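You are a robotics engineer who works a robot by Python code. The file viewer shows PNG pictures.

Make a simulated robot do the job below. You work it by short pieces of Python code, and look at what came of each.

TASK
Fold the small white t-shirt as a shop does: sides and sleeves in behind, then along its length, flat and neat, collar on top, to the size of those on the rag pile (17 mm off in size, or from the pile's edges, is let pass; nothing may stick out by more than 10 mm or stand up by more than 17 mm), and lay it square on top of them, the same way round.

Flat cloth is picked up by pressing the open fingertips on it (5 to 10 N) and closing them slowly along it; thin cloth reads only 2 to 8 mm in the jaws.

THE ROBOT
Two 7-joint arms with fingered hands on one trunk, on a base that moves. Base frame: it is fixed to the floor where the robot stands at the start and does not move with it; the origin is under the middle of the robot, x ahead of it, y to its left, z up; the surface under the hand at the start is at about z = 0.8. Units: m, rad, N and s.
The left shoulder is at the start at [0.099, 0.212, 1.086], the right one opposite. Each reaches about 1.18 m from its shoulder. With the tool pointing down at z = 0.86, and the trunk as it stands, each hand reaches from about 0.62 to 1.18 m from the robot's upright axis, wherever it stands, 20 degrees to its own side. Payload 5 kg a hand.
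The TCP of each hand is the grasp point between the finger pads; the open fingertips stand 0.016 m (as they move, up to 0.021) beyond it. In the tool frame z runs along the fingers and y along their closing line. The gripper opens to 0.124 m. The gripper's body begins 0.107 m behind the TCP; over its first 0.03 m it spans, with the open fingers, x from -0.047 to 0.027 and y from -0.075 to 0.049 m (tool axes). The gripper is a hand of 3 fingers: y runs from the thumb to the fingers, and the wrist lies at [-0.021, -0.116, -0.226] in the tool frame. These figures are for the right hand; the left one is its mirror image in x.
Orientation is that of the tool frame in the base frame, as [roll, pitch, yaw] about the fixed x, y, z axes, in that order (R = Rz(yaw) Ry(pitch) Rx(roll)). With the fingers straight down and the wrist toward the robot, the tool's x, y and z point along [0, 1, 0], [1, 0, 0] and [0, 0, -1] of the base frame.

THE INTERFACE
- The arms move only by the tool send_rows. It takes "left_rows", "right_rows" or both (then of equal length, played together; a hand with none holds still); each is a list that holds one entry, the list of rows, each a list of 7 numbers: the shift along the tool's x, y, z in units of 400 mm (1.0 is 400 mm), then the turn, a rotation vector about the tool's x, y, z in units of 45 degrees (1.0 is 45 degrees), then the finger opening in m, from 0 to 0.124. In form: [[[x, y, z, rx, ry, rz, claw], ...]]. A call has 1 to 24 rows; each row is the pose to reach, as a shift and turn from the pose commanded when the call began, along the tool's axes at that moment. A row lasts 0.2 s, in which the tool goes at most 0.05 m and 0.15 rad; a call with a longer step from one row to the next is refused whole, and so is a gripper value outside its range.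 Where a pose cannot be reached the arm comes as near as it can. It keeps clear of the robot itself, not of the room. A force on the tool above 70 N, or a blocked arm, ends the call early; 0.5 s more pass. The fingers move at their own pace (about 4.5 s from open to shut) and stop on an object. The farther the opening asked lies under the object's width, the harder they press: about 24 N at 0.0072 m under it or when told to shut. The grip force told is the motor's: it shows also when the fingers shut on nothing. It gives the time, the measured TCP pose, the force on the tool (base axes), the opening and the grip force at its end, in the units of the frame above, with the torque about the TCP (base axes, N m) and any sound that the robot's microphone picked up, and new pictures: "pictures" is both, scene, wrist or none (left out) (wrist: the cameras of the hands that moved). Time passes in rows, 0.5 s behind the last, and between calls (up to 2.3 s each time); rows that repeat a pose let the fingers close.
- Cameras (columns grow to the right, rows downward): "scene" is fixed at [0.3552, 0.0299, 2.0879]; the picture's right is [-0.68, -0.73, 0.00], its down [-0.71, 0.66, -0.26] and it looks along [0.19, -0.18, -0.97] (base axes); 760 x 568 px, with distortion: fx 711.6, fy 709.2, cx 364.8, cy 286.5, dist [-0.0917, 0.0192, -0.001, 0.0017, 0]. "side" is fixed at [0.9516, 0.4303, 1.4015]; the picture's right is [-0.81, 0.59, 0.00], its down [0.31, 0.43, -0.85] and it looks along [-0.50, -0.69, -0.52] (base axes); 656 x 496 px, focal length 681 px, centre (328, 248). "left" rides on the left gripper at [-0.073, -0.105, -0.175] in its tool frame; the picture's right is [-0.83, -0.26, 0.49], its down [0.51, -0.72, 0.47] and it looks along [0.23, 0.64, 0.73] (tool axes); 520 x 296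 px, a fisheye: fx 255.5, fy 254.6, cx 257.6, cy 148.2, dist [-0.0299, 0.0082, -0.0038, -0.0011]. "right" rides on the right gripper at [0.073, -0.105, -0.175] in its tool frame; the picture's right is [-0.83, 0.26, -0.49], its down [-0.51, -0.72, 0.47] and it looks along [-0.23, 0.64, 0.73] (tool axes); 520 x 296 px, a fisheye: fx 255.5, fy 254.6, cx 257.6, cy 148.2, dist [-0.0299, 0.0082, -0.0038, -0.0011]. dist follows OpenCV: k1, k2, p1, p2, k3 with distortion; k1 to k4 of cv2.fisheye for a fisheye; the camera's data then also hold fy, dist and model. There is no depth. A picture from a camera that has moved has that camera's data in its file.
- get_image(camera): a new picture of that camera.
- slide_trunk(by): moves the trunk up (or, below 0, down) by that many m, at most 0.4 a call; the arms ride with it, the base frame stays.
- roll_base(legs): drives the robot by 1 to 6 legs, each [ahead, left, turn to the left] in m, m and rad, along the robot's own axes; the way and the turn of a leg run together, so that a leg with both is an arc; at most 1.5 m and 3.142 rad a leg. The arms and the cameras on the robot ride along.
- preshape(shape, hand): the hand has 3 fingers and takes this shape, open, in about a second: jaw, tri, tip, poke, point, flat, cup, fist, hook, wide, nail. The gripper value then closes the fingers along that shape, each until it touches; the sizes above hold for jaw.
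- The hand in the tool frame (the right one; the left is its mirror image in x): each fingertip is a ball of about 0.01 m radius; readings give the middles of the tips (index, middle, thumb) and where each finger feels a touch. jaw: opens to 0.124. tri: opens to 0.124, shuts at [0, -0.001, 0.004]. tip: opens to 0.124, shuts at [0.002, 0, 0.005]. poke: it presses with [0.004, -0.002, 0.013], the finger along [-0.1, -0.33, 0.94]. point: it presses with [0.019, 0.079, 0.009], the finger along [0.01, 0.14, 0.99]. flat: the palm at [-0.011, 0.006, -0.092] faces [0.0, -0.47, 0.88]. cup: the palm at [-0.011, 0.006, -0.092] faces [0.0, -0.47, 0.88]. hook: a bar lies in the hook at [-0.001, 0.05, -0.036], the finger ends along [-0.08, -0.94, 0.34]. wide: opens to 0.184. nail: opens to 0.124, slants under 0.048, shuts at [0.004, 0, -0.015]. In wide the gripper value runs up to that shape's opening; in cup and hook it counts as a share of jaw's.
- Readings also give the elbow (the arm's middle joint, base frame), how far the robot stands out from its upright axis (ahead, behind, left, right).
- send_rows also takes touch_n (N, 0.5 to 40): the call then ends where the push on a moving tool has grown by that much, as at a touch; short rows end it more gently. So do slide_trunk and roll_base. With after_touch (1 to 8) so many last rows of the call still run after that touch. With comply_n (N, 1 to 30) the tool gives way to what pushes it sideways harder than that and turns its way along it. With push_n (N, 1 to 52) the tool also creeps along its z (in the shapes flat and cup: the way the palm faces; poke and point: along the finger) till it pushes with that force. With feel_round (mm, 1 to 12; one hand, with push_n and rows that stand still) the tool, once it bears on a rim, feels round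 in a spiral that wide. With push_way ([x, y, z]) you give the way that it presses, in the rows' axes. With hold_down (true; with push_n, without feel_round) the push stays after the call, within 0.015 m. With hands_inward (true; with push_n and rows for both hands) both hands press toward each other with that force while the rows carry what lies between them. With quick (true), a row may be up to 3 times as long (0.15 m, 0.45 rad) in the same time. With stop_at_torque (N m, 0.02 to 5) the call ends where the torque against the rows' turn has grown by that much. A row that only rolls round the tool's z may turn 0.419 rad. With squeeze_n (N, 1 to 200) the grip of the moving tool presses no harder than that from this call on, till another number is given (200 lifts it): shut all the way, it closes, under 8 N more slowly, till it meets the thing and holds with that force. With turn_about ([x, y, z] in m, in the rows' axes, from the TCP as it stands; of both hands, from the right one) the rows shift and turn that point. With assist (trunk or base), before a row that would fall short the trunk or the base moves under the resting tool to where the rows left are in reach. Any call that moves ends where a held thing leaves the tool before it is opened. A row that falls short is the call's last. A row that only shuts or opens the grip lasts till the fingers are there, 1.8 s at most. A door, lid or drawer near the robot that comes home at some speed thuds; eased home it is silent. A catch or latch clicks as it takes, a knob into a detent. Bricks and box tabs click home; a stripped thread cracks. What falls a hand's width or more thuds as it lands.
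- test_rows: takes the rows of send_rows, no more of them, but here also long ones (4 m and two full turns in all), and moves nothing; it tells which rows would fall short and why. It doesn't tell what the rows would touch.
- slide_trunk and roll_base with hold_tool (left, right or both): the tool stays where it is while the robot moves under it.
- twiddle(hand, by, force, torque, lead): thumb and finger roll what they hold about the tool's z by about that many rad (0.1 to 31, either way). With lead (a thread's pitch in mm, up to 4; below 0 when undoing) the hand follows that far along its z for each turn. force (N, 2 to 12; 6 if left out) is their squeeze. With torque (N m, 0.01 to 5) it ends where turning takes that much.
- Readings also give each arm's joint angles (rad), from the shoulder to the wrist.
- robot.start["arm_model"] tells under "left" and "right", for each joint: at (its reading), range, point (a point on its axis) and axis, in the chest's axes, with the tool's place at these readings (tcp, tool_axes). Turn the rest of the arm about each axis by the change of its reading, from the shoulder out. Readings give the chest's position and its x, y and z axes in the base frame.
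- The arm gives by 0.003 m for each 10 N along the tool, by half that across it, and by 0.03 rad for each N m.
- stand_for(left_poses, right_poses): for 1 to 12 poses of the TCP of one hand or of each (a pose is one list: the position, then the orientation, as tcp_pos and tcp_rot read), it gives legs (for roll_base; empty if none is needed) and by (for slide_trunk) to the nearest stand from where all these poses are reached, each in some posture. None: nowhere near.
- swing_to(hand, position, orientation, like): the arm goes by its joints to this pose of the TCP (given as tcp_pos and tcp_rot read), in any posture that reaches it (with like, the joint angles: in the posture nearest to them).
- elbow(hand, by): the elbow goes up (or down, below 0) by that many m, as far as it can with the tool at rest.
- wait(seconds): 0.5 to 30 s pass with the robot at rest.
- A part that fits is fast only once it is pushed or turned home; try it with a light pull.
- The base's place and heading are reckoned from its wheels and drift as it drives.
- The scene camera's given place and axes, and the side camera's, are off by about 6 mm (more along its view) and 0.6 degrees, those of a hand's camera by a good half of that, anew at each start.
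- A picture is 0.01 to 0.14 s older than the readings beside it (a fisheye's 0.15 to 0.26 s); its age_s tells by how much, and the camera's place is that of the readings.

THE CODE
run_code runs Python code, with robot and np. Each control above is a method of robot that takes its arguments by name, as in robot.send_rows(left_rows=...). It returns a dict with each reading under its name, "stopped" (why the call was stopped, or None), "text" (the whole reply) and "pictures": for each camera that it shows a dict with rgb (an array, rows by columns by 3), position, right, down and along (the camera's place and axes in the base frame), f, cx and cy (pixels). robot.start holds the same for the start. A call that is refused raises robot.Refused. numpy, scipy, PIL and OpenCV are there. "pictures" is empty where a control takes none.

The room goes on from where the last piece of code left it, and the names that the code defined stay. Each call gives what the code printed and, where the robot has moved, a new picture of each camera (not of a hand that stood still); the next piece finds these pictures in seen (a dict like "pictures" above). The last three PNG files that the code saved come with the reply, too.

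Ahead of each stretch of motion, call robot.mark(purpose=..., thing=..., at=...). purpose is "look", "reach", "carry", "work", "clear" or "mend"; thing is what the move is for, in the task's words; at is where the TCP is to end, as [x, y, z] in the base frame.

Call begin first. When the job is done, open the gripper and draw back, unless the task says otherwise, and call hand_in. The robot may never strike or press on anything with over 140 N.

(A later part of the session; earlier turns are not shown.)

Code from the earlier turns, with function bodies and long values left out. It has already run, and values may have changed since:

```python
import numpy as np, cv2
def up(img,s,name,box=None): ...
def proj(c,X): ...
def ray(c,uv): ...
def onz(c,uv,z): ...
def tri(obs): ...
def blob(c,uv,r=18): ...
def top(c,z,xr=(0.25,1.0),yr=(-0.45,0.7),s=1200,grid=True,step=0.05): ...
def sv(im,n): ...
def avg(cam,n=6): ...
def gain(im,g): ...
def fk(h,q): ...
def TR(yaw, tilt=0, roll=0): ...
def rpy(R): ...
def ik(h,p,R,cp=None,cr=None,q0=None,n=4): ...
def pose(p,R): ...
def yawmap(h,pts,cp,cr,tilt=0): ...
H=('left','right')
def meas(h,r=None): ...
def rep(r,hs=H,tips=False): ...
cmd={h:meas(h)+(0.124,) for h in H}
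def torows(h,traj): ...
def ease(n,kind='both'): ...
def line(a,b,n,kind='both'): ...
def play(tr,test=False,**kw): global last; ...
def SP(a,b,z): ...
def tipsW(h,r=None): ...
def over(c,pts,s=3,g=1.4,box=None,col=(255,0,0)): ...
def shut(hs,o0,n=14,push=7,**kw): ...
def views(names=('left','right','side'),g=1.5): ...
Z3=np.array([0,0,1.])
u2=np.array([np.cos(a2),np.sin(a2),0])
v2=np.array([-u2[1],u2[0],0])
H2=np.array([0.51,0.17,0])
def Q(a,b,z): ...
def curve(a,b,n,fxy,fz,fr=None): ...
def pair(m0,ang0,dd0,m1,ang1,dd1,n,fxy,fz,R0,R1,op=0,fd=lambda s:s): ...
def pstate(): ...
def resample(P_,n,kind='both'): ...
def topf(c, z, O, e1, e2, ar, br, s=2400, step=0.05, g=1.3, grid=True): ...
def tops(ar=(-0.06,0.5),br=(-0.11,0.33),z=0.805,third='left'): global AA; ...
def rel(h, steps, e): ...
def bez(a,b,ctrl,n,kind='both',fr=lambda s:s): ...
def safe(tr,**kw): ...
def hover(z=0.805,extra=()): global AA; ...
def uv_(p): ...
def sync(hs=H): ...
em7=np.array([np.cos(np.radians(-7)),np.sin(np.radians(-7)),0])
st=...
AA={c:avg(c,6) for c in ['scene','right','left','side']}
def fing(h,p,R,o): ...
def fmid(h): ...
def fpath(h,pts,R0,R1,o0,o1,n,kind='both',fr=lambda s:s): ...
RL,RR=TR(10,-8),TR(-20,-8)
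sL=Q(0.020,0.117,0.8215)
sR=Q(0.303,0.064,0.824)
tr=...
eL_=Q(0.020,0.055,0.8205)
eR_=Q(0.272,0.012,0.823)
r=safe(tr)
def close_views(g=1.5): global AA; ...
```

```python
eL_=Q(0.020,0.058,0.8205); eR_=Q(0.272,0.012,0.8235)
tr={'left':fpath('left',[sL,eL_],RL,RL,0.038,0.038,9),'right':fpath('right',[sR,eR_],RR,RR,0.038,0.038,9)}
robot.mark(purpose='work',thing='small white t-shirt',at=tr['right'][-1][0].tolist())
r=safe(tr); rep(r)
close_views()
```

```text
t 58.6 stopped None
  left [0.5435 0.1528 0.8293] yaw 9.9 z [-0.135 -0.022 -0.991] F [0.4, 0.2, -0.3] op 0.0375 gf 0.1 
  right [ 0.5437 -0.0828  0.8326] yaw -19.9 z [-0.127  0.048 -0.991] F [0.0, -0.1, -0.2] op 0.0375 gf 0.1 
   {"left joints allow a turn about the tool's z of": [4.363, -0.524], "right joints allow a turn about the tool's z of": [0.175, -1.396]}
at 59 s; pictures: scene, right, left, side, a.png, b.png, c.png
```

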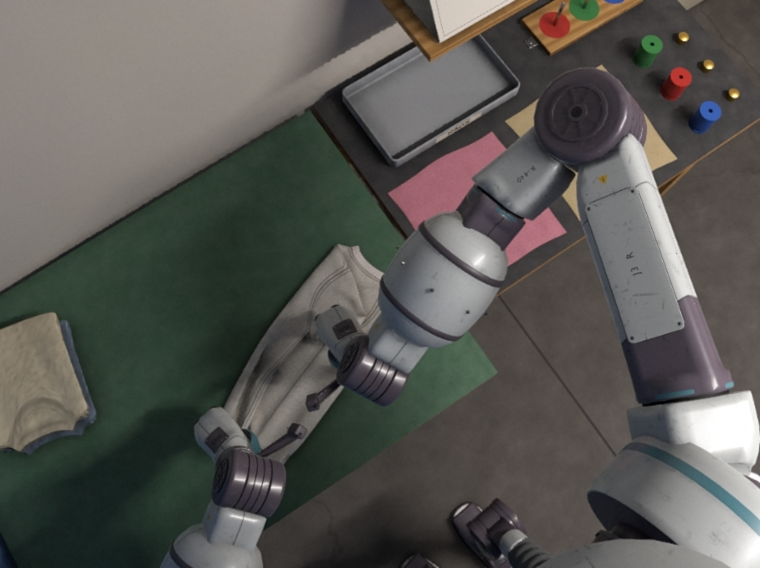

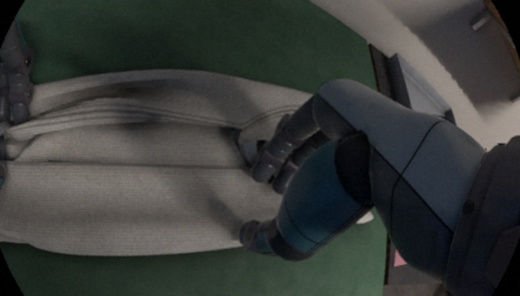

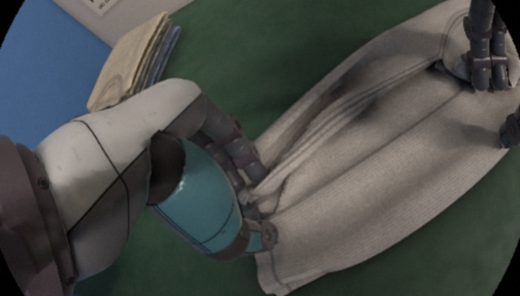

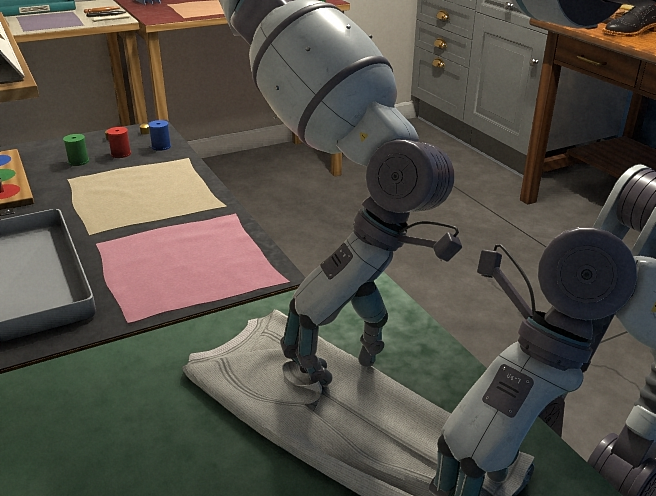

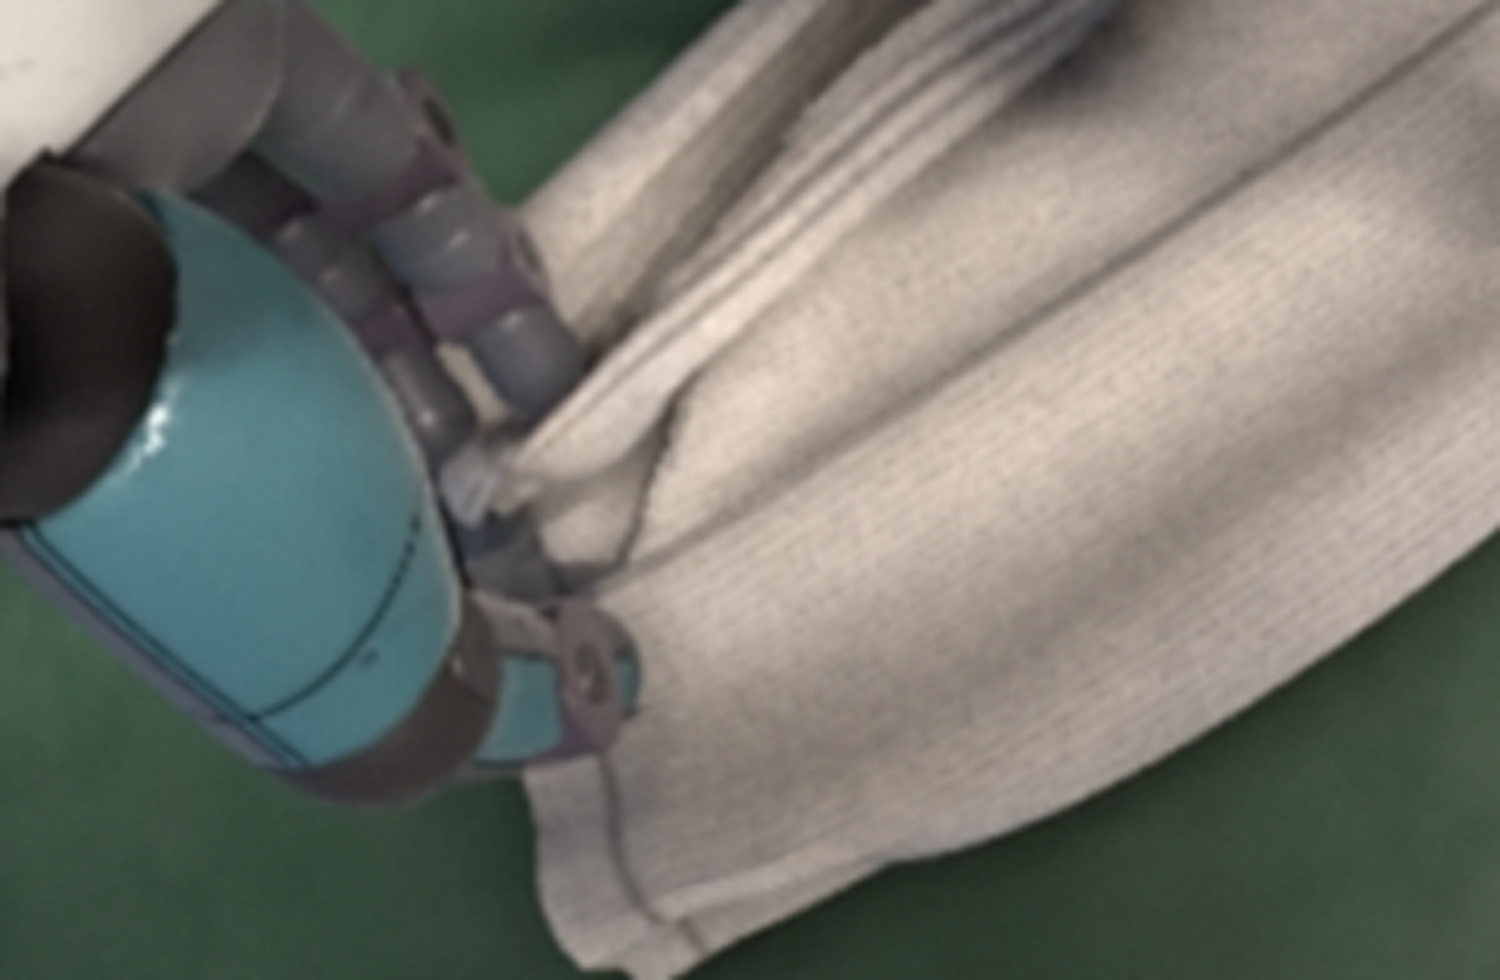

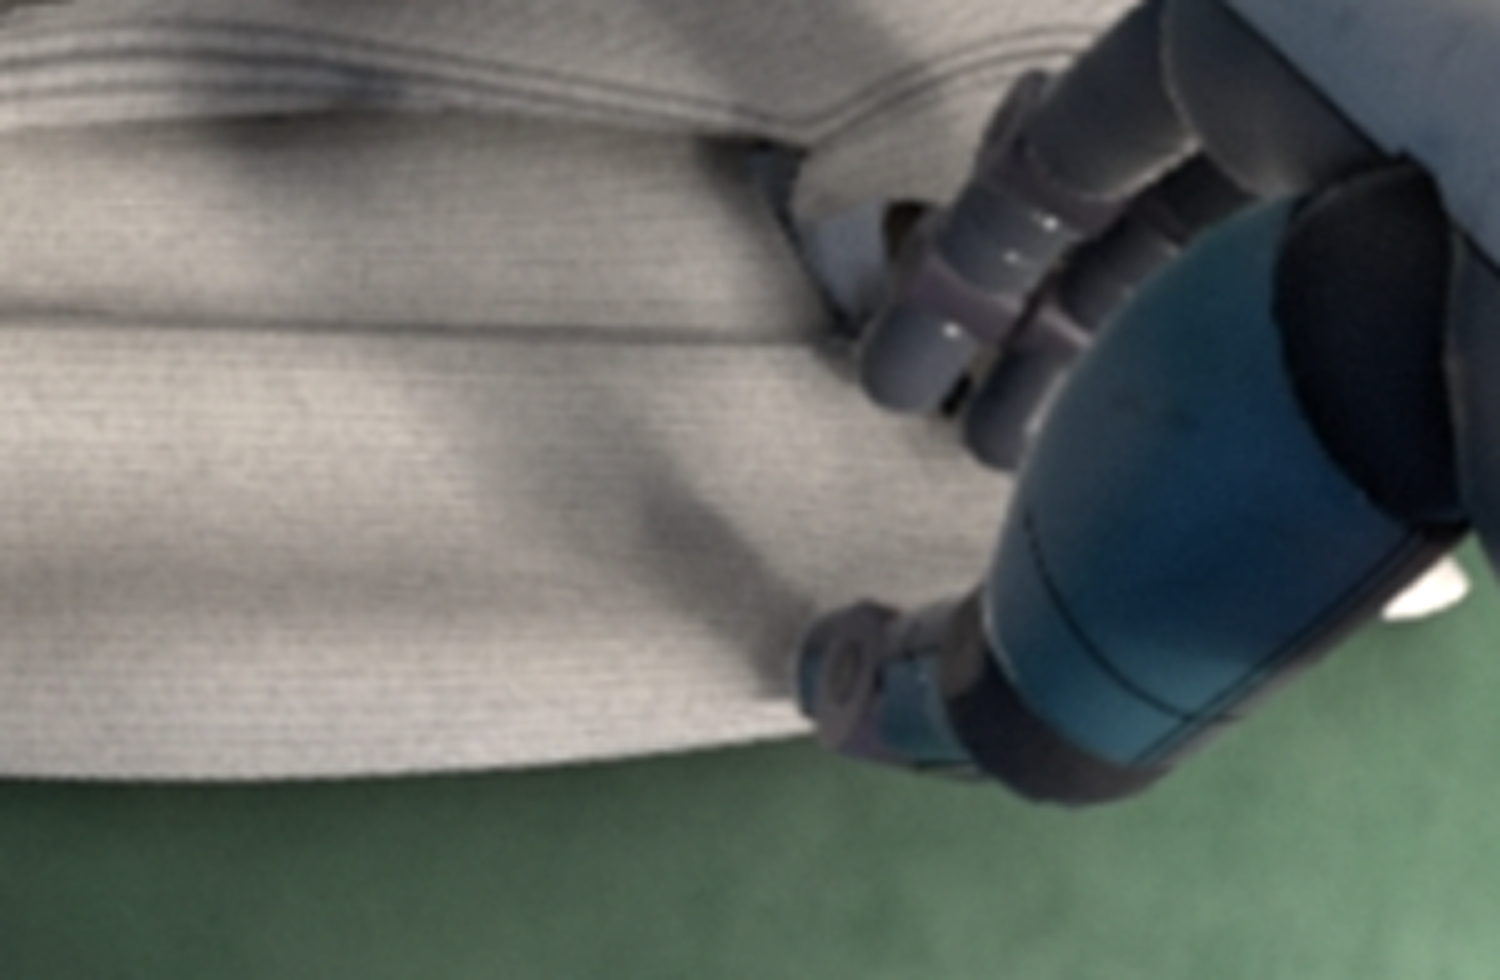

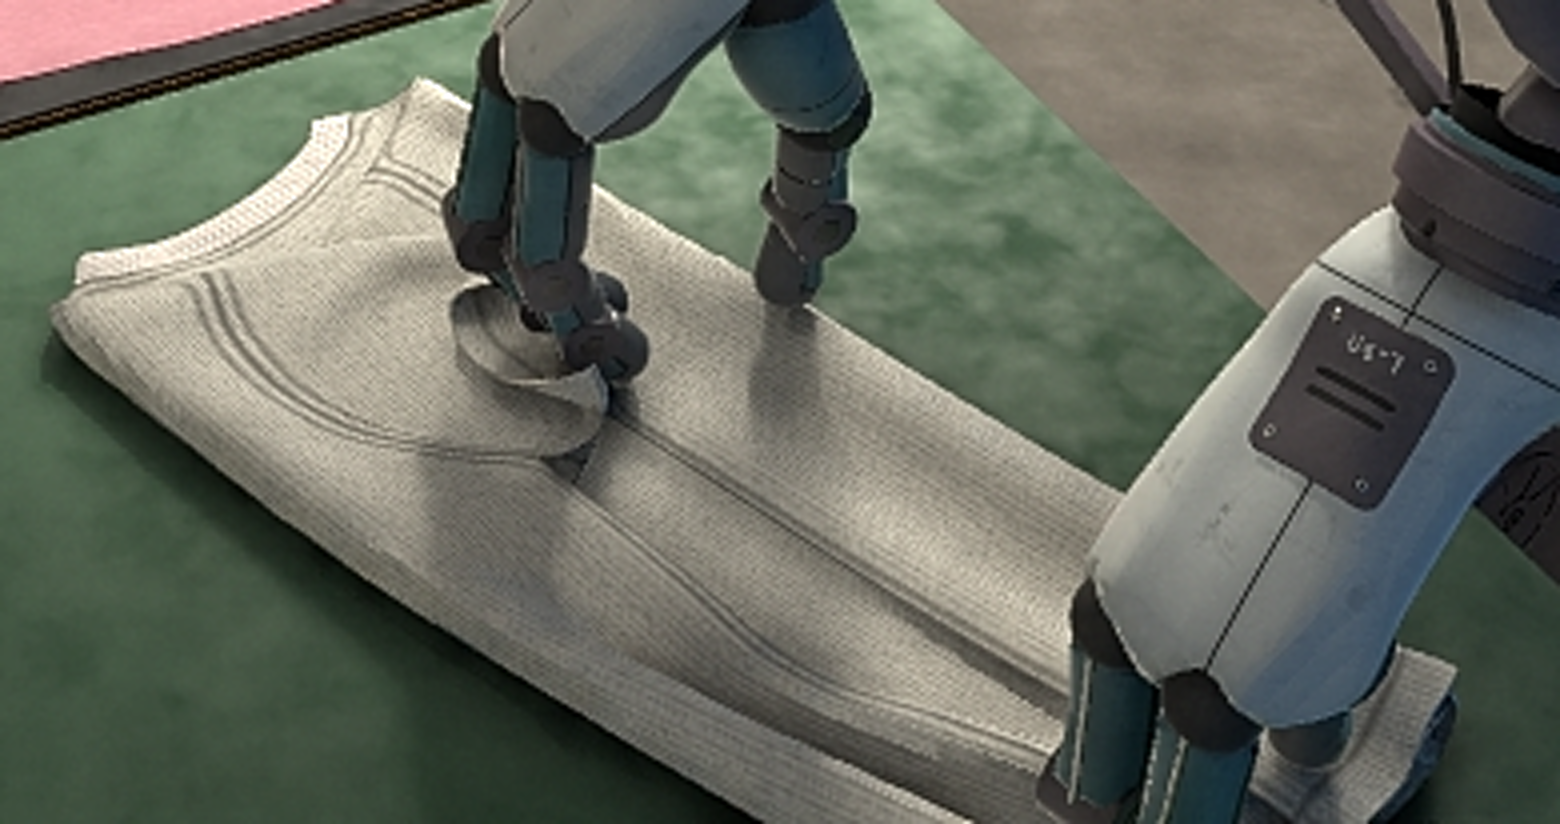

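```python
sv(topf(AA['scene'],0.812,H2,u2,v2,(-0.06,0.5),(-0.08,0.2),step=0.025),'a.png')
up(gain(AA['side']['rgb'],1.5),10,'b.png',(250,330,370,420))
up(gain(AA['right']['rgb'],1.8),7,'c.png',(0,50,200,200))
```

```text
at 59 s; pictures: a.png, b.png, c.png
```

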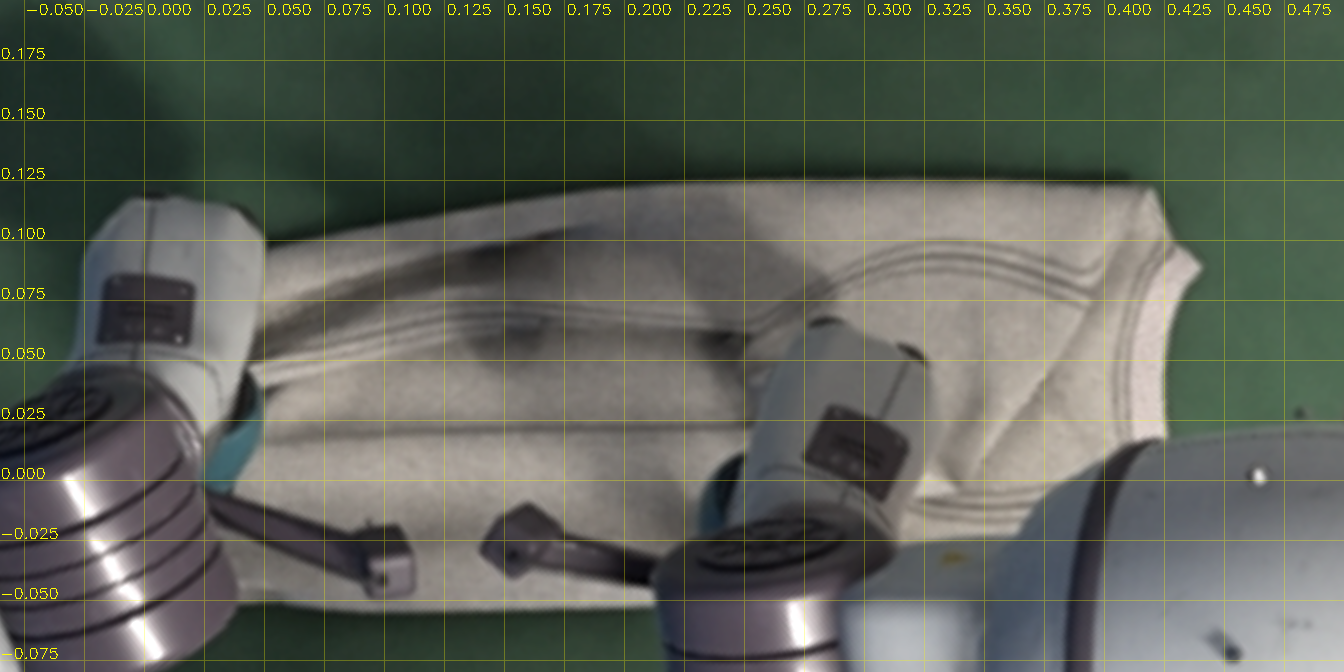

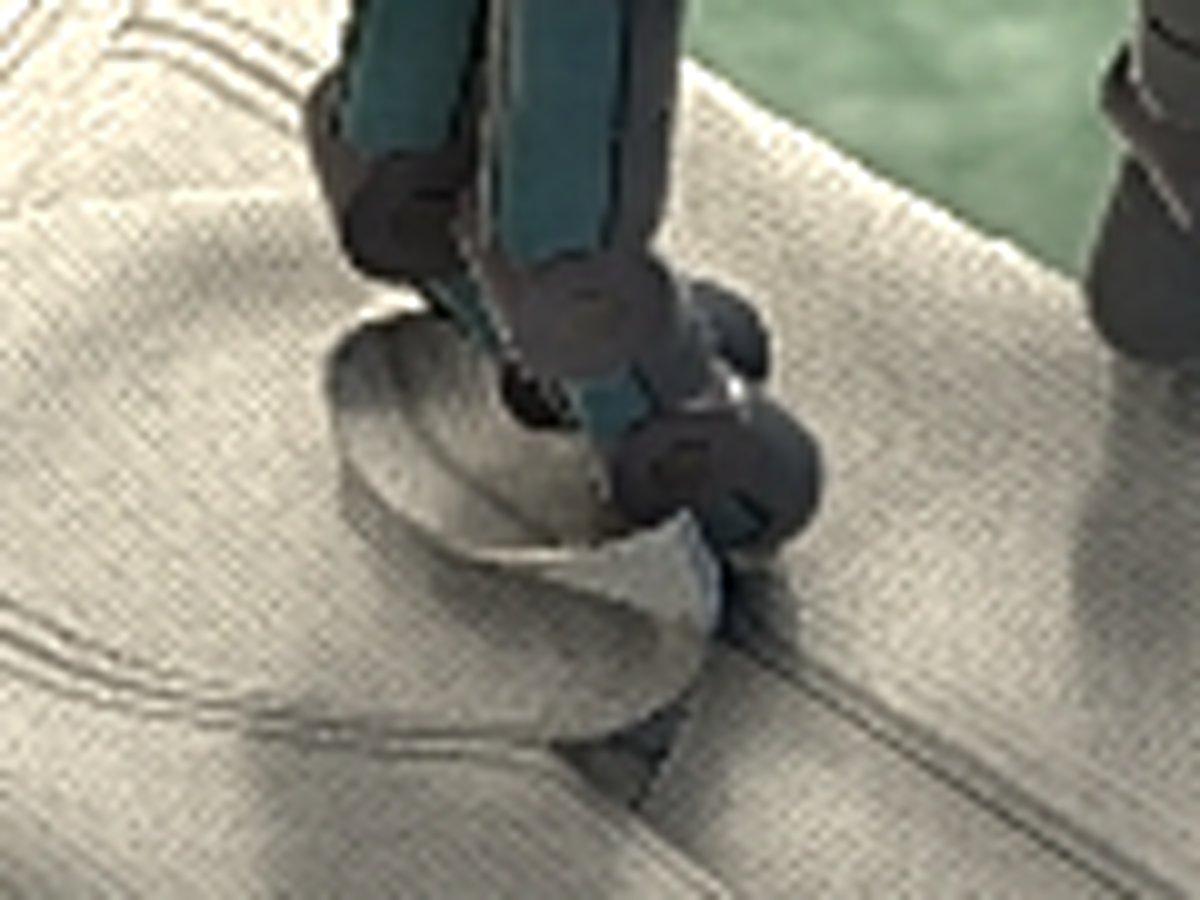

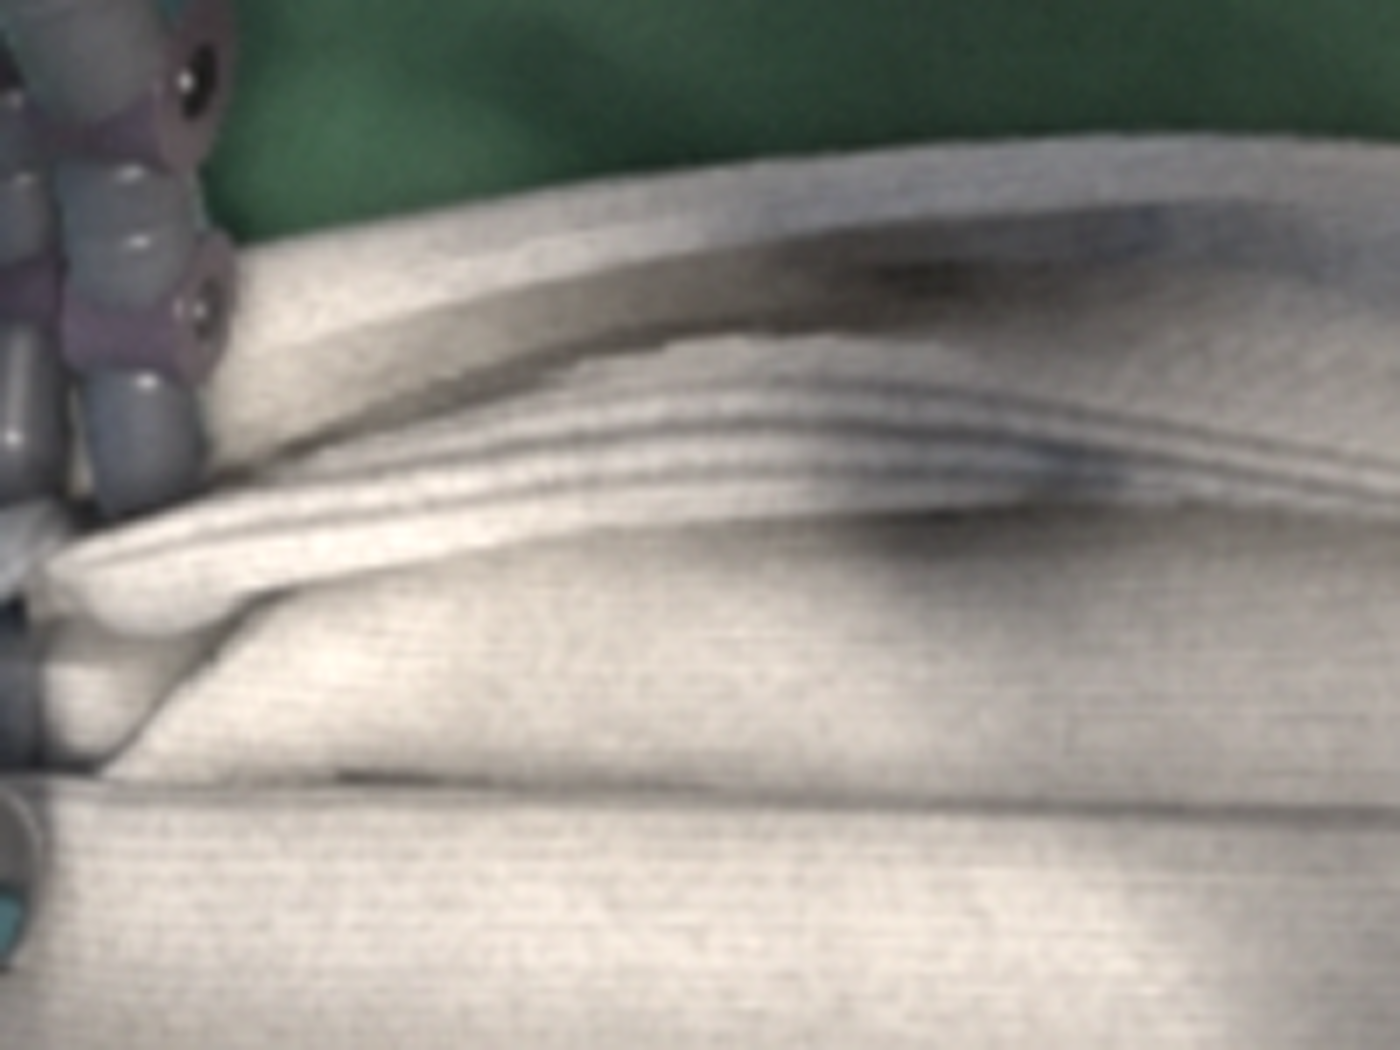

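```python
sL2=Q(0.020,0.117,0.8205); eR2=Q(0.258,-0.022,0.836)
tr={'left':fpath('left',[eL_,sL2],RL,RL,0.038,0.038,8),'right':fpath('right',[eR_,Q(0.264,-0.004,0.826),eR2],RR,TR(-12,-8),0.038,0.038,8)}
robot.mark(purpose='mend',thing='small white t-shirt',at=tr['left'][-1][0].tolist())
r=safe(tr); rep(r)
close_views()
```

```text
t 60.8 stopped None
  left [0.6015 0.1624 0.8285] yaw 9.9 z [-0.137 -0.022 -0.99 ] F [0.1, 0.1, 0.0] op 0.0375 gf 0.0 
  right [ 0.5062 -0.0779  0.8448] yaw -12.1 z [-0.132  0.031 -0.991] F [-0.3, -0.4, -0.2] op 0.0375 gf 0.1 
   {"left joints allow a turn about the tool's z of": [4.189, -1.571], "right joints allow a turn about the tool's z of": [0.175, -1.396]}
at 61 s; pictures: scene, right, left, side, a.png, b.png, c.png
```

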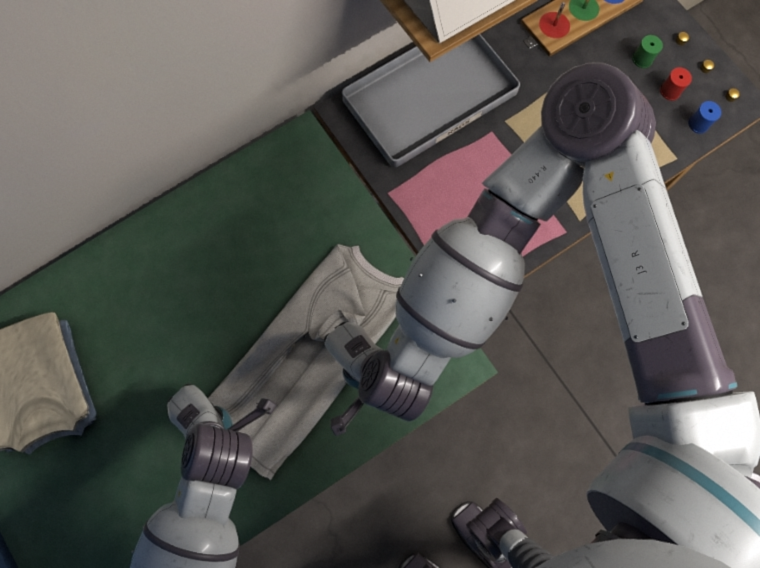

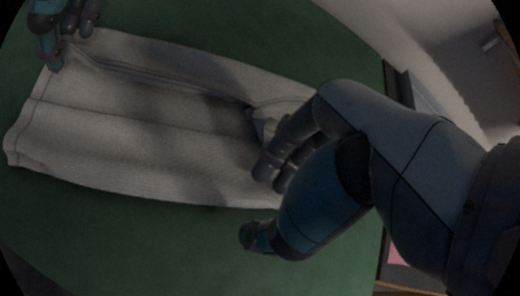

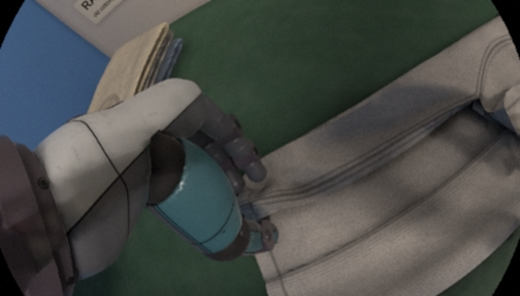

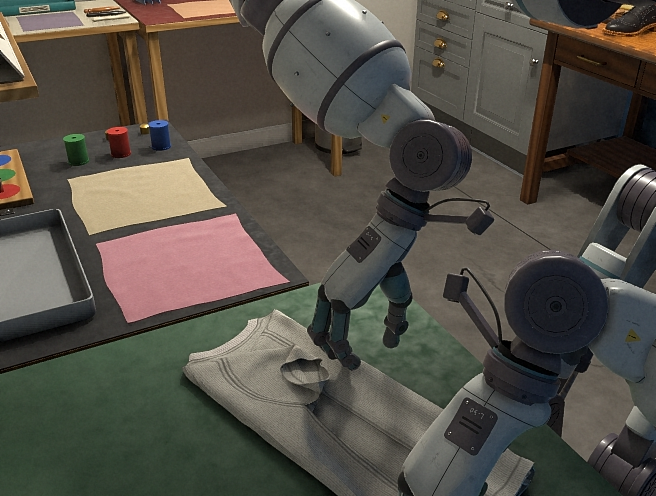

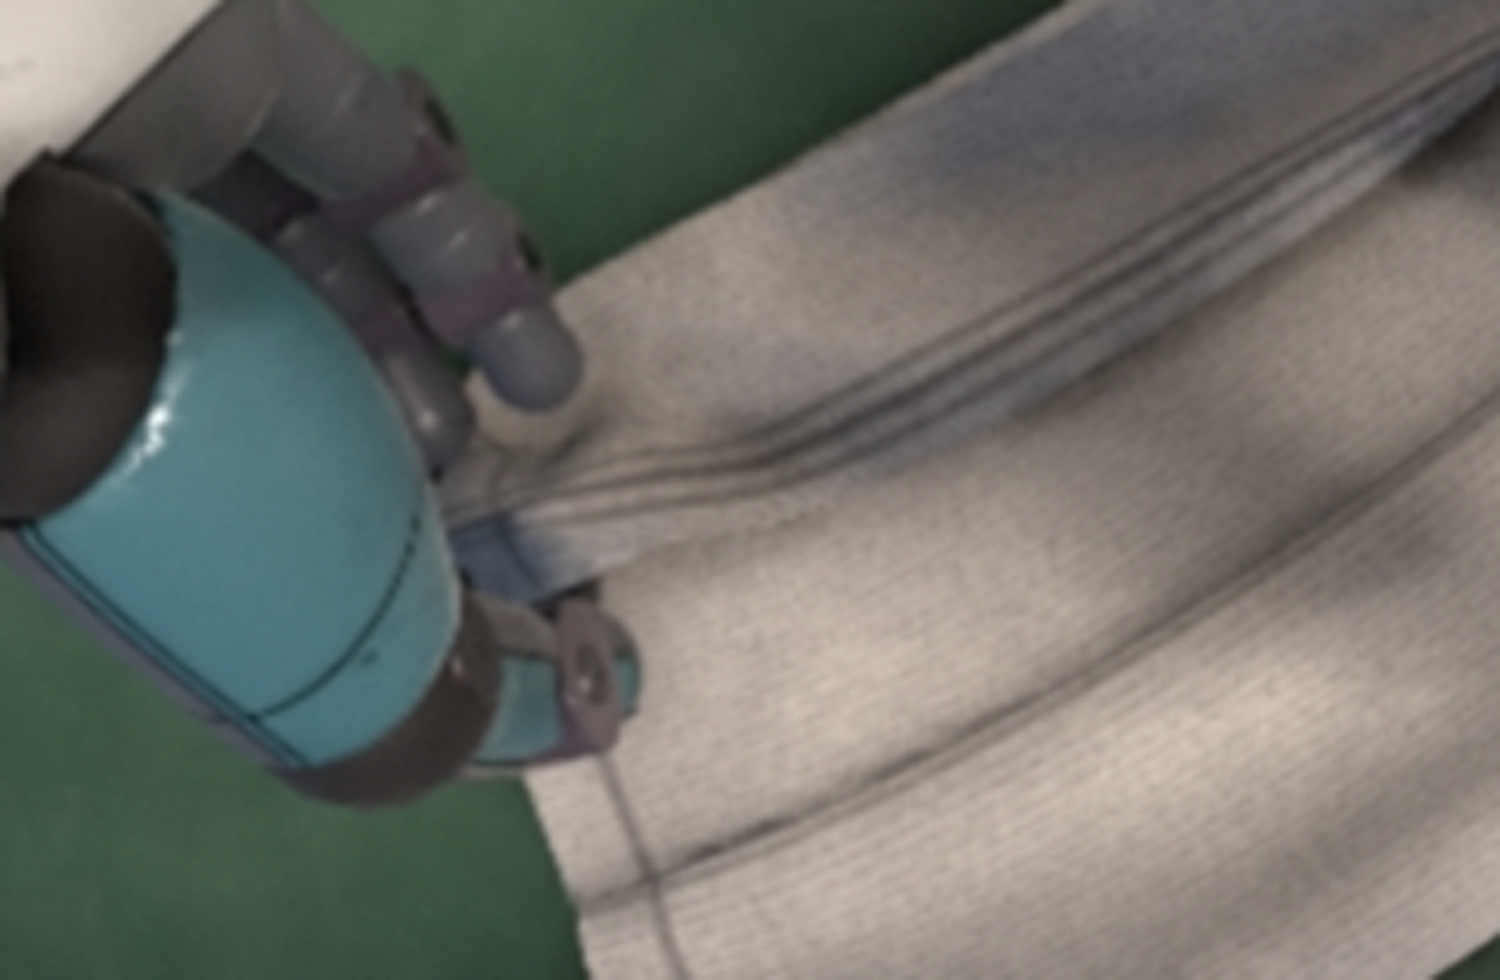

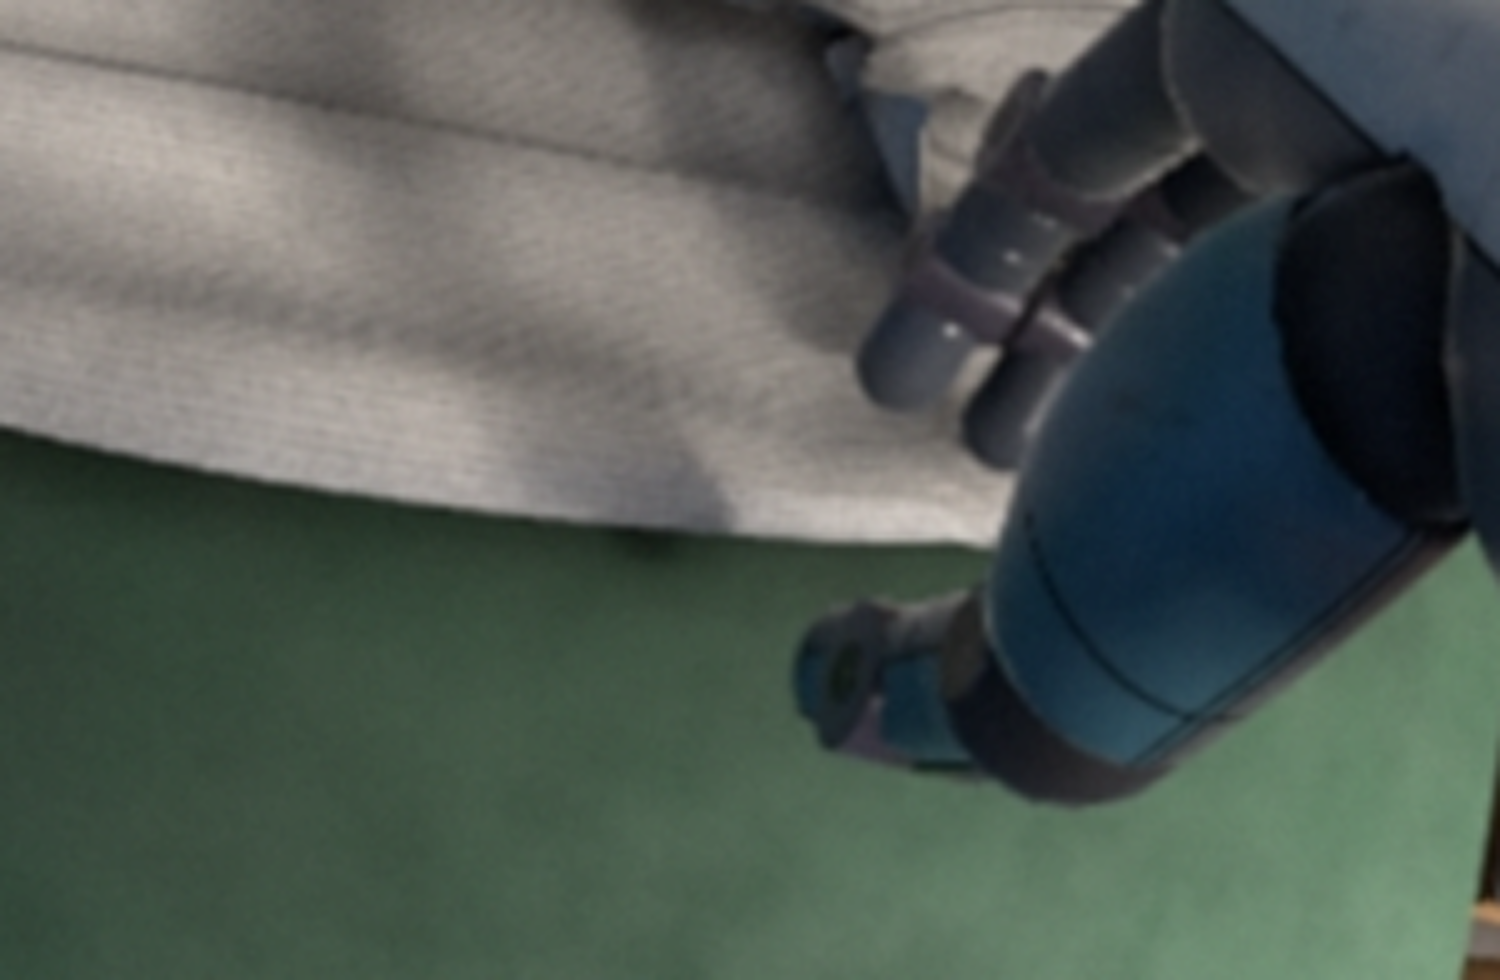

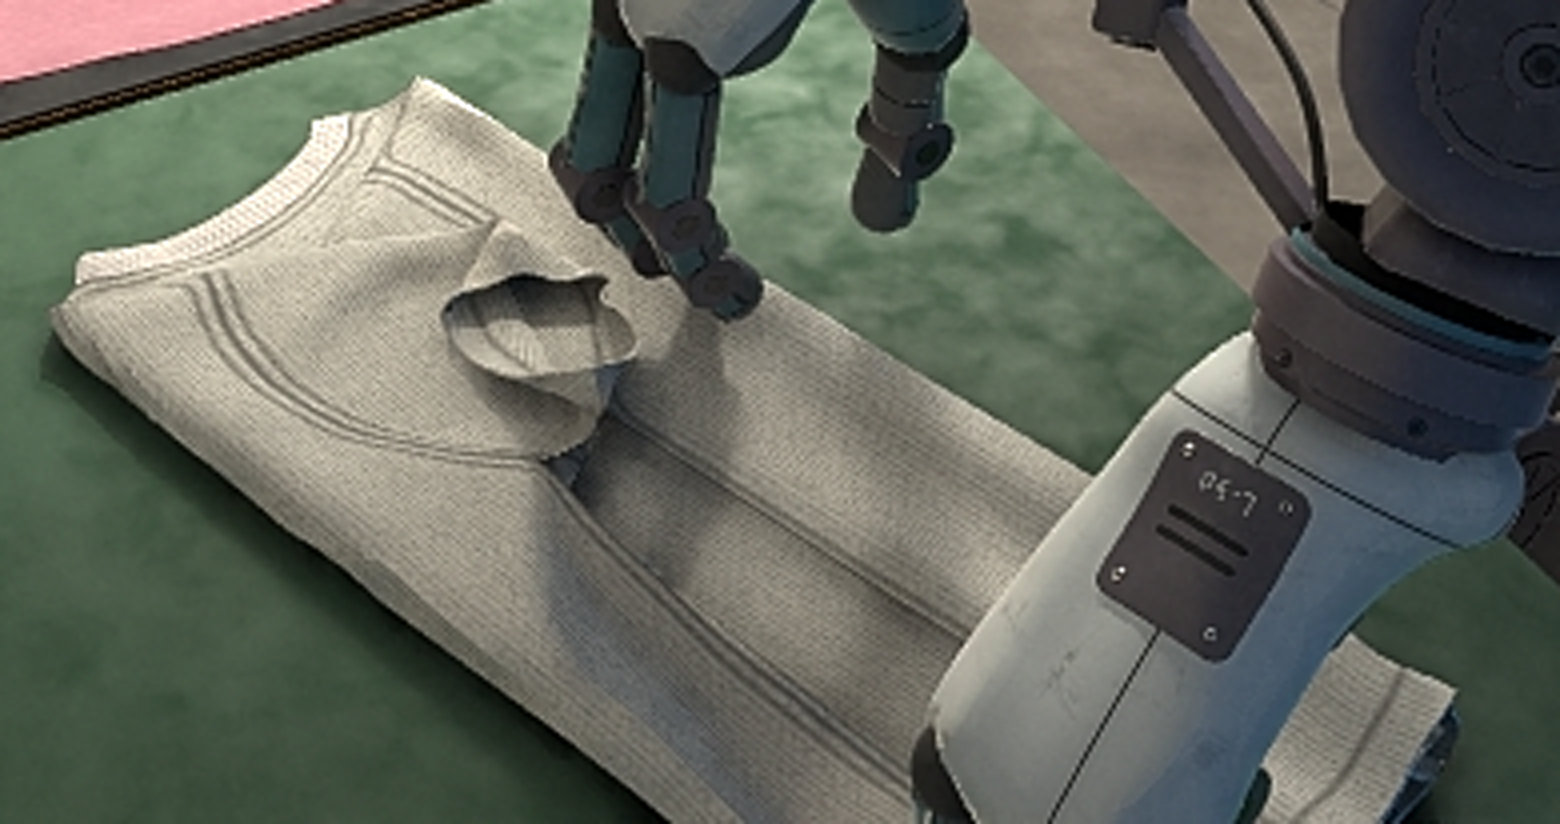

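```python
sv(topf(AA['scene'],0.82,H2,u2,v2,(0.2,0.46),(-0.06,0.15),s=4500,step=0.025),'a.png')
sv(topf(AA['side'],0.828,H2,u2,v2,(0.2,0.46),(-0.06,0.15),s=4500,step=0.025),'b.png')
sv(topf(AA['scene'],0.812,H2,u2,v2,(-0.06,0.5),(-0.08,0.2),step=0.025),'c.png')
```

```text
at 61 s; pictures: a.png, b.png, c.png
```

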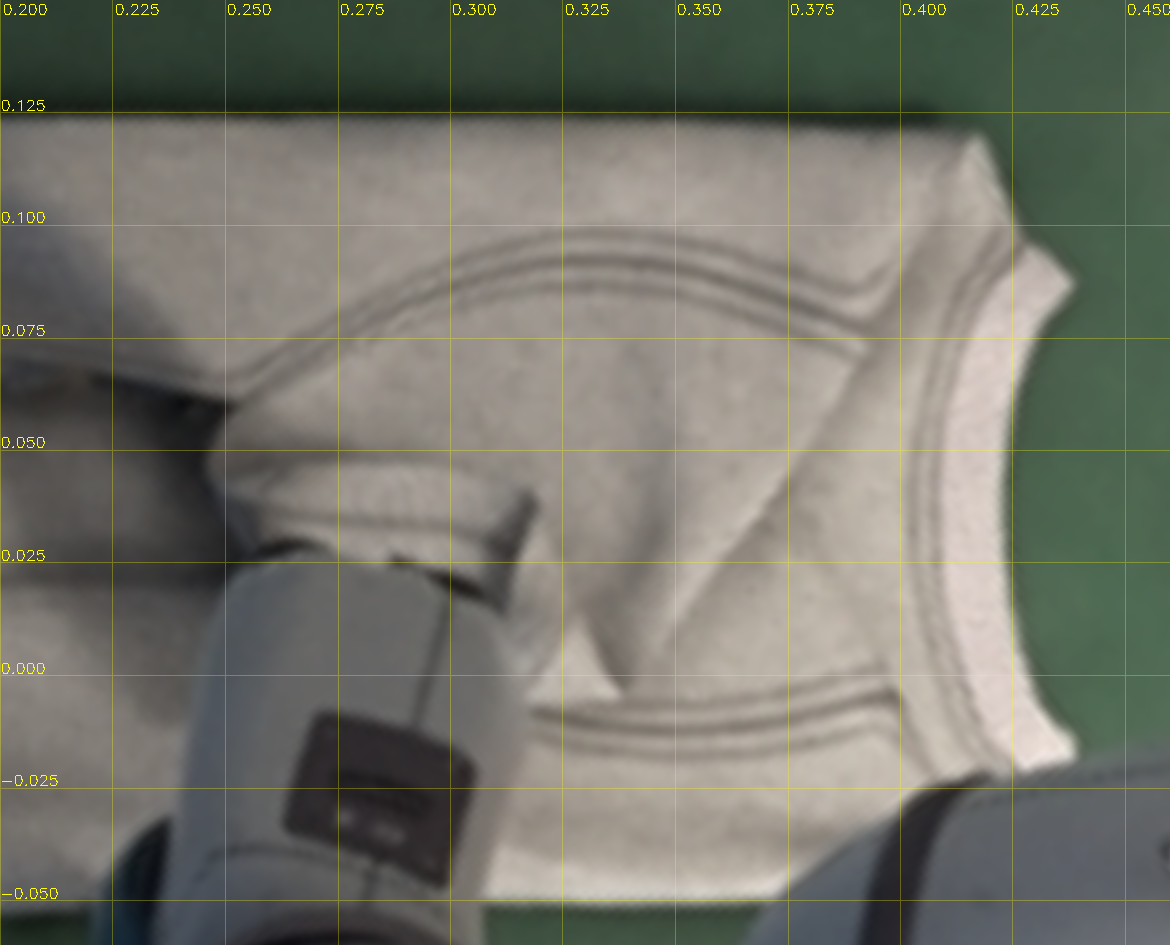

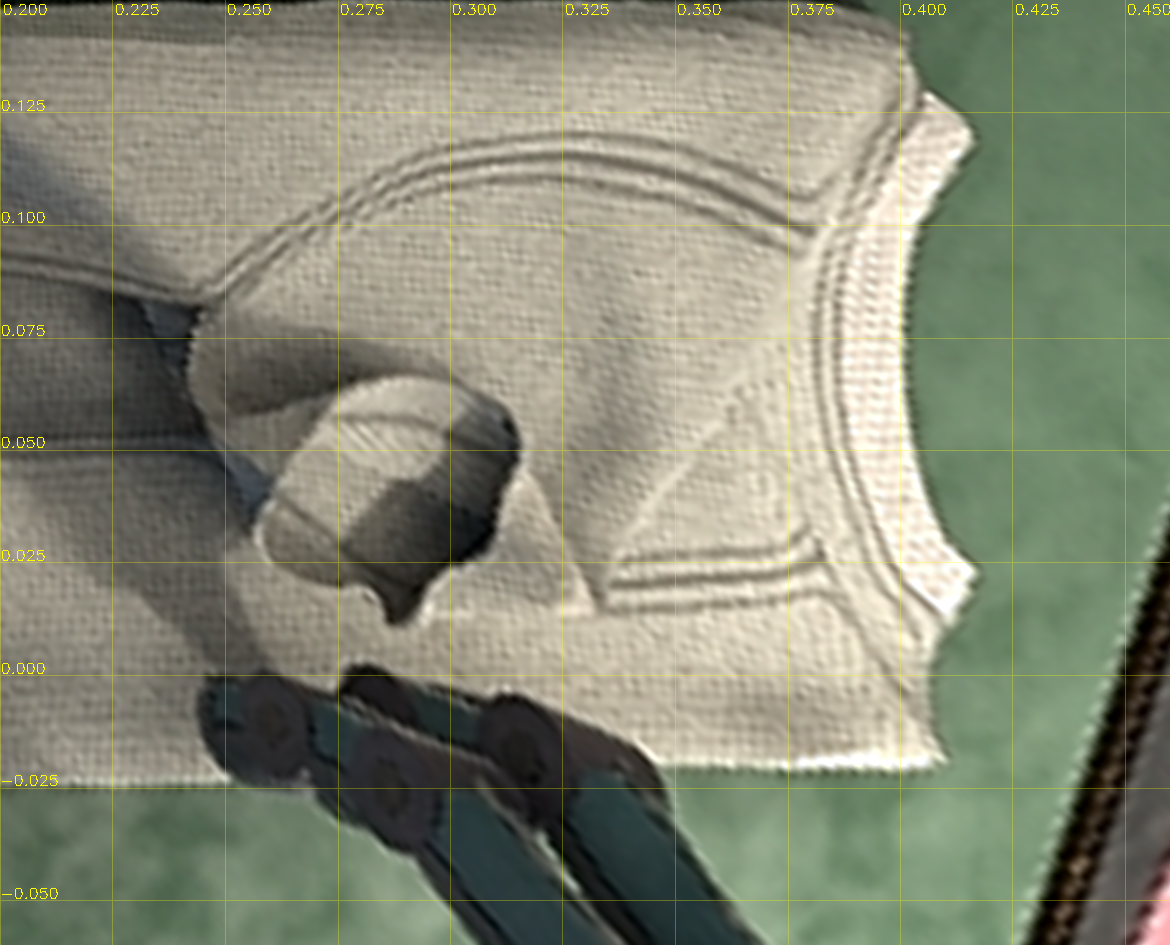

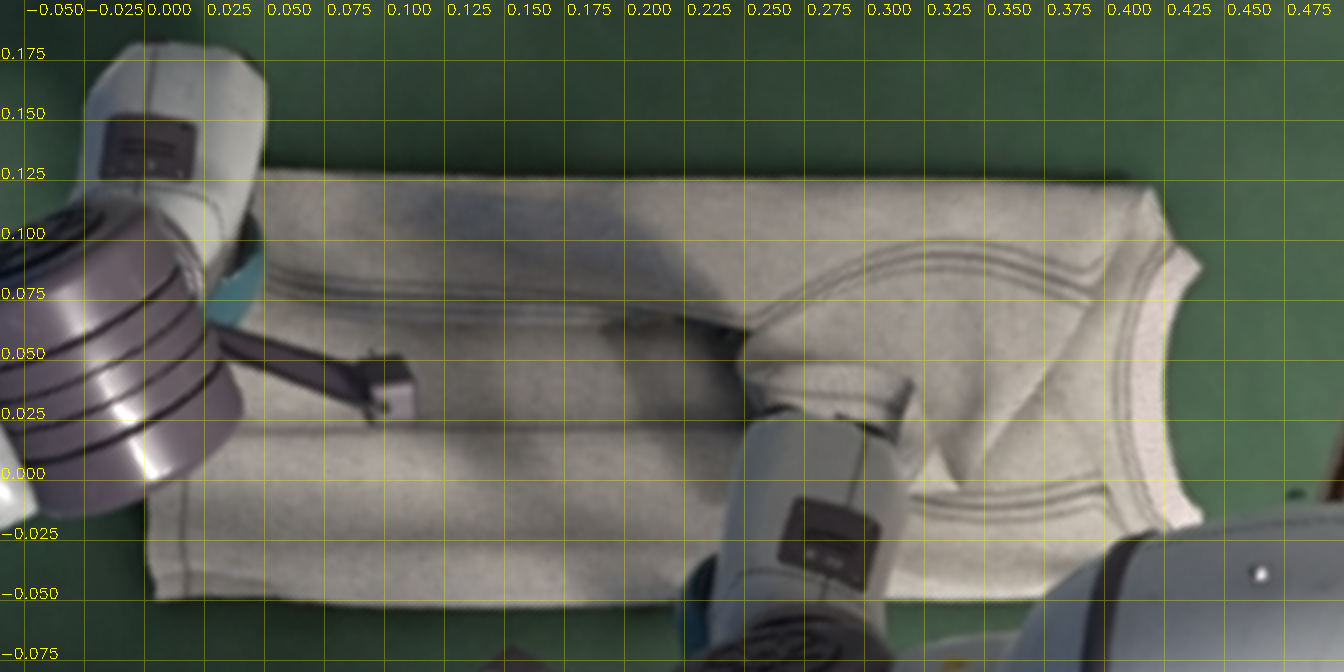

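```python
RR2=TR(0,-8); sR2=Q(0.302,0.064,0.8228)
p0=fmid('right')
trR=fpath('right',[p0,Q(0.26,-0.02,0.875),Q(0.30,0.075,0.885),Q(0.302,0.072,0.85),sR2],cmd['right'][1],RR2,0.038,0.038,12)
gl=(Q(-0.01,0.11,0.885),TR(-80),0.03)
trL=bez(cmd['left'],gl,[cmd['left'][0]+0.06*Z3],12,fr=lambda s:max(0,(s-0.08)/0.92))
trL=bez(cmd['left'],gl,[cmd['left'][0]+0.06*Z3],16,fr=lambda s:max(0,(s-0.08)/0.92))
trR=fpath('right',[p0,Q(0.26,-0.02,0.875),Q(0.30,0.075,0.885),Q(0.302,0.072,0.85),sR2],cmd['right'][1],RR2,0.038,0.038,16)
robot.mark(purpose='mend',thing='small white t-shirt',at=trR[-1][0].tolist())
r=safe({'left':trL,'right':trR}); rep(r)
print([uv_(t) for t in tipsW('right')])
close_views()
```

```text
t 64.4 stopped None
  left [0.6165 0.1997 0.8848] yaw -80.1 z [ 0.001 -0.004 -1.   ] F [-0.1, 0.4, 0.6] op 0.0305 gf 0.0 
  right [ 0.5974 -0.1129  0.8318] yaw -0.1 z [-0.137  0.002 -0.991] F [-0.6, 0.2, 0.2] op 0.0375 gf 0.1 
   {"left joints allow a turn about the tool's z of": [2.793, -3.142], "right joints allow a turn about the tool's z of": [0.698, -0.873], 'the left forearm leant on something, up to 45 N': '', 'hardest press of base, trunk or arm so far': '43 N'}
[array([0.2893, 0.0663, 0.8223]), array([0.3132, 0.0614, 0.8227]), array([0.2882, 0.0071, 0.8318])]
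at 64 s; hardest press of base, trunk or arm so far: 43 N; pictures: scene, right, left, side, a.png, b.png, c.png
```

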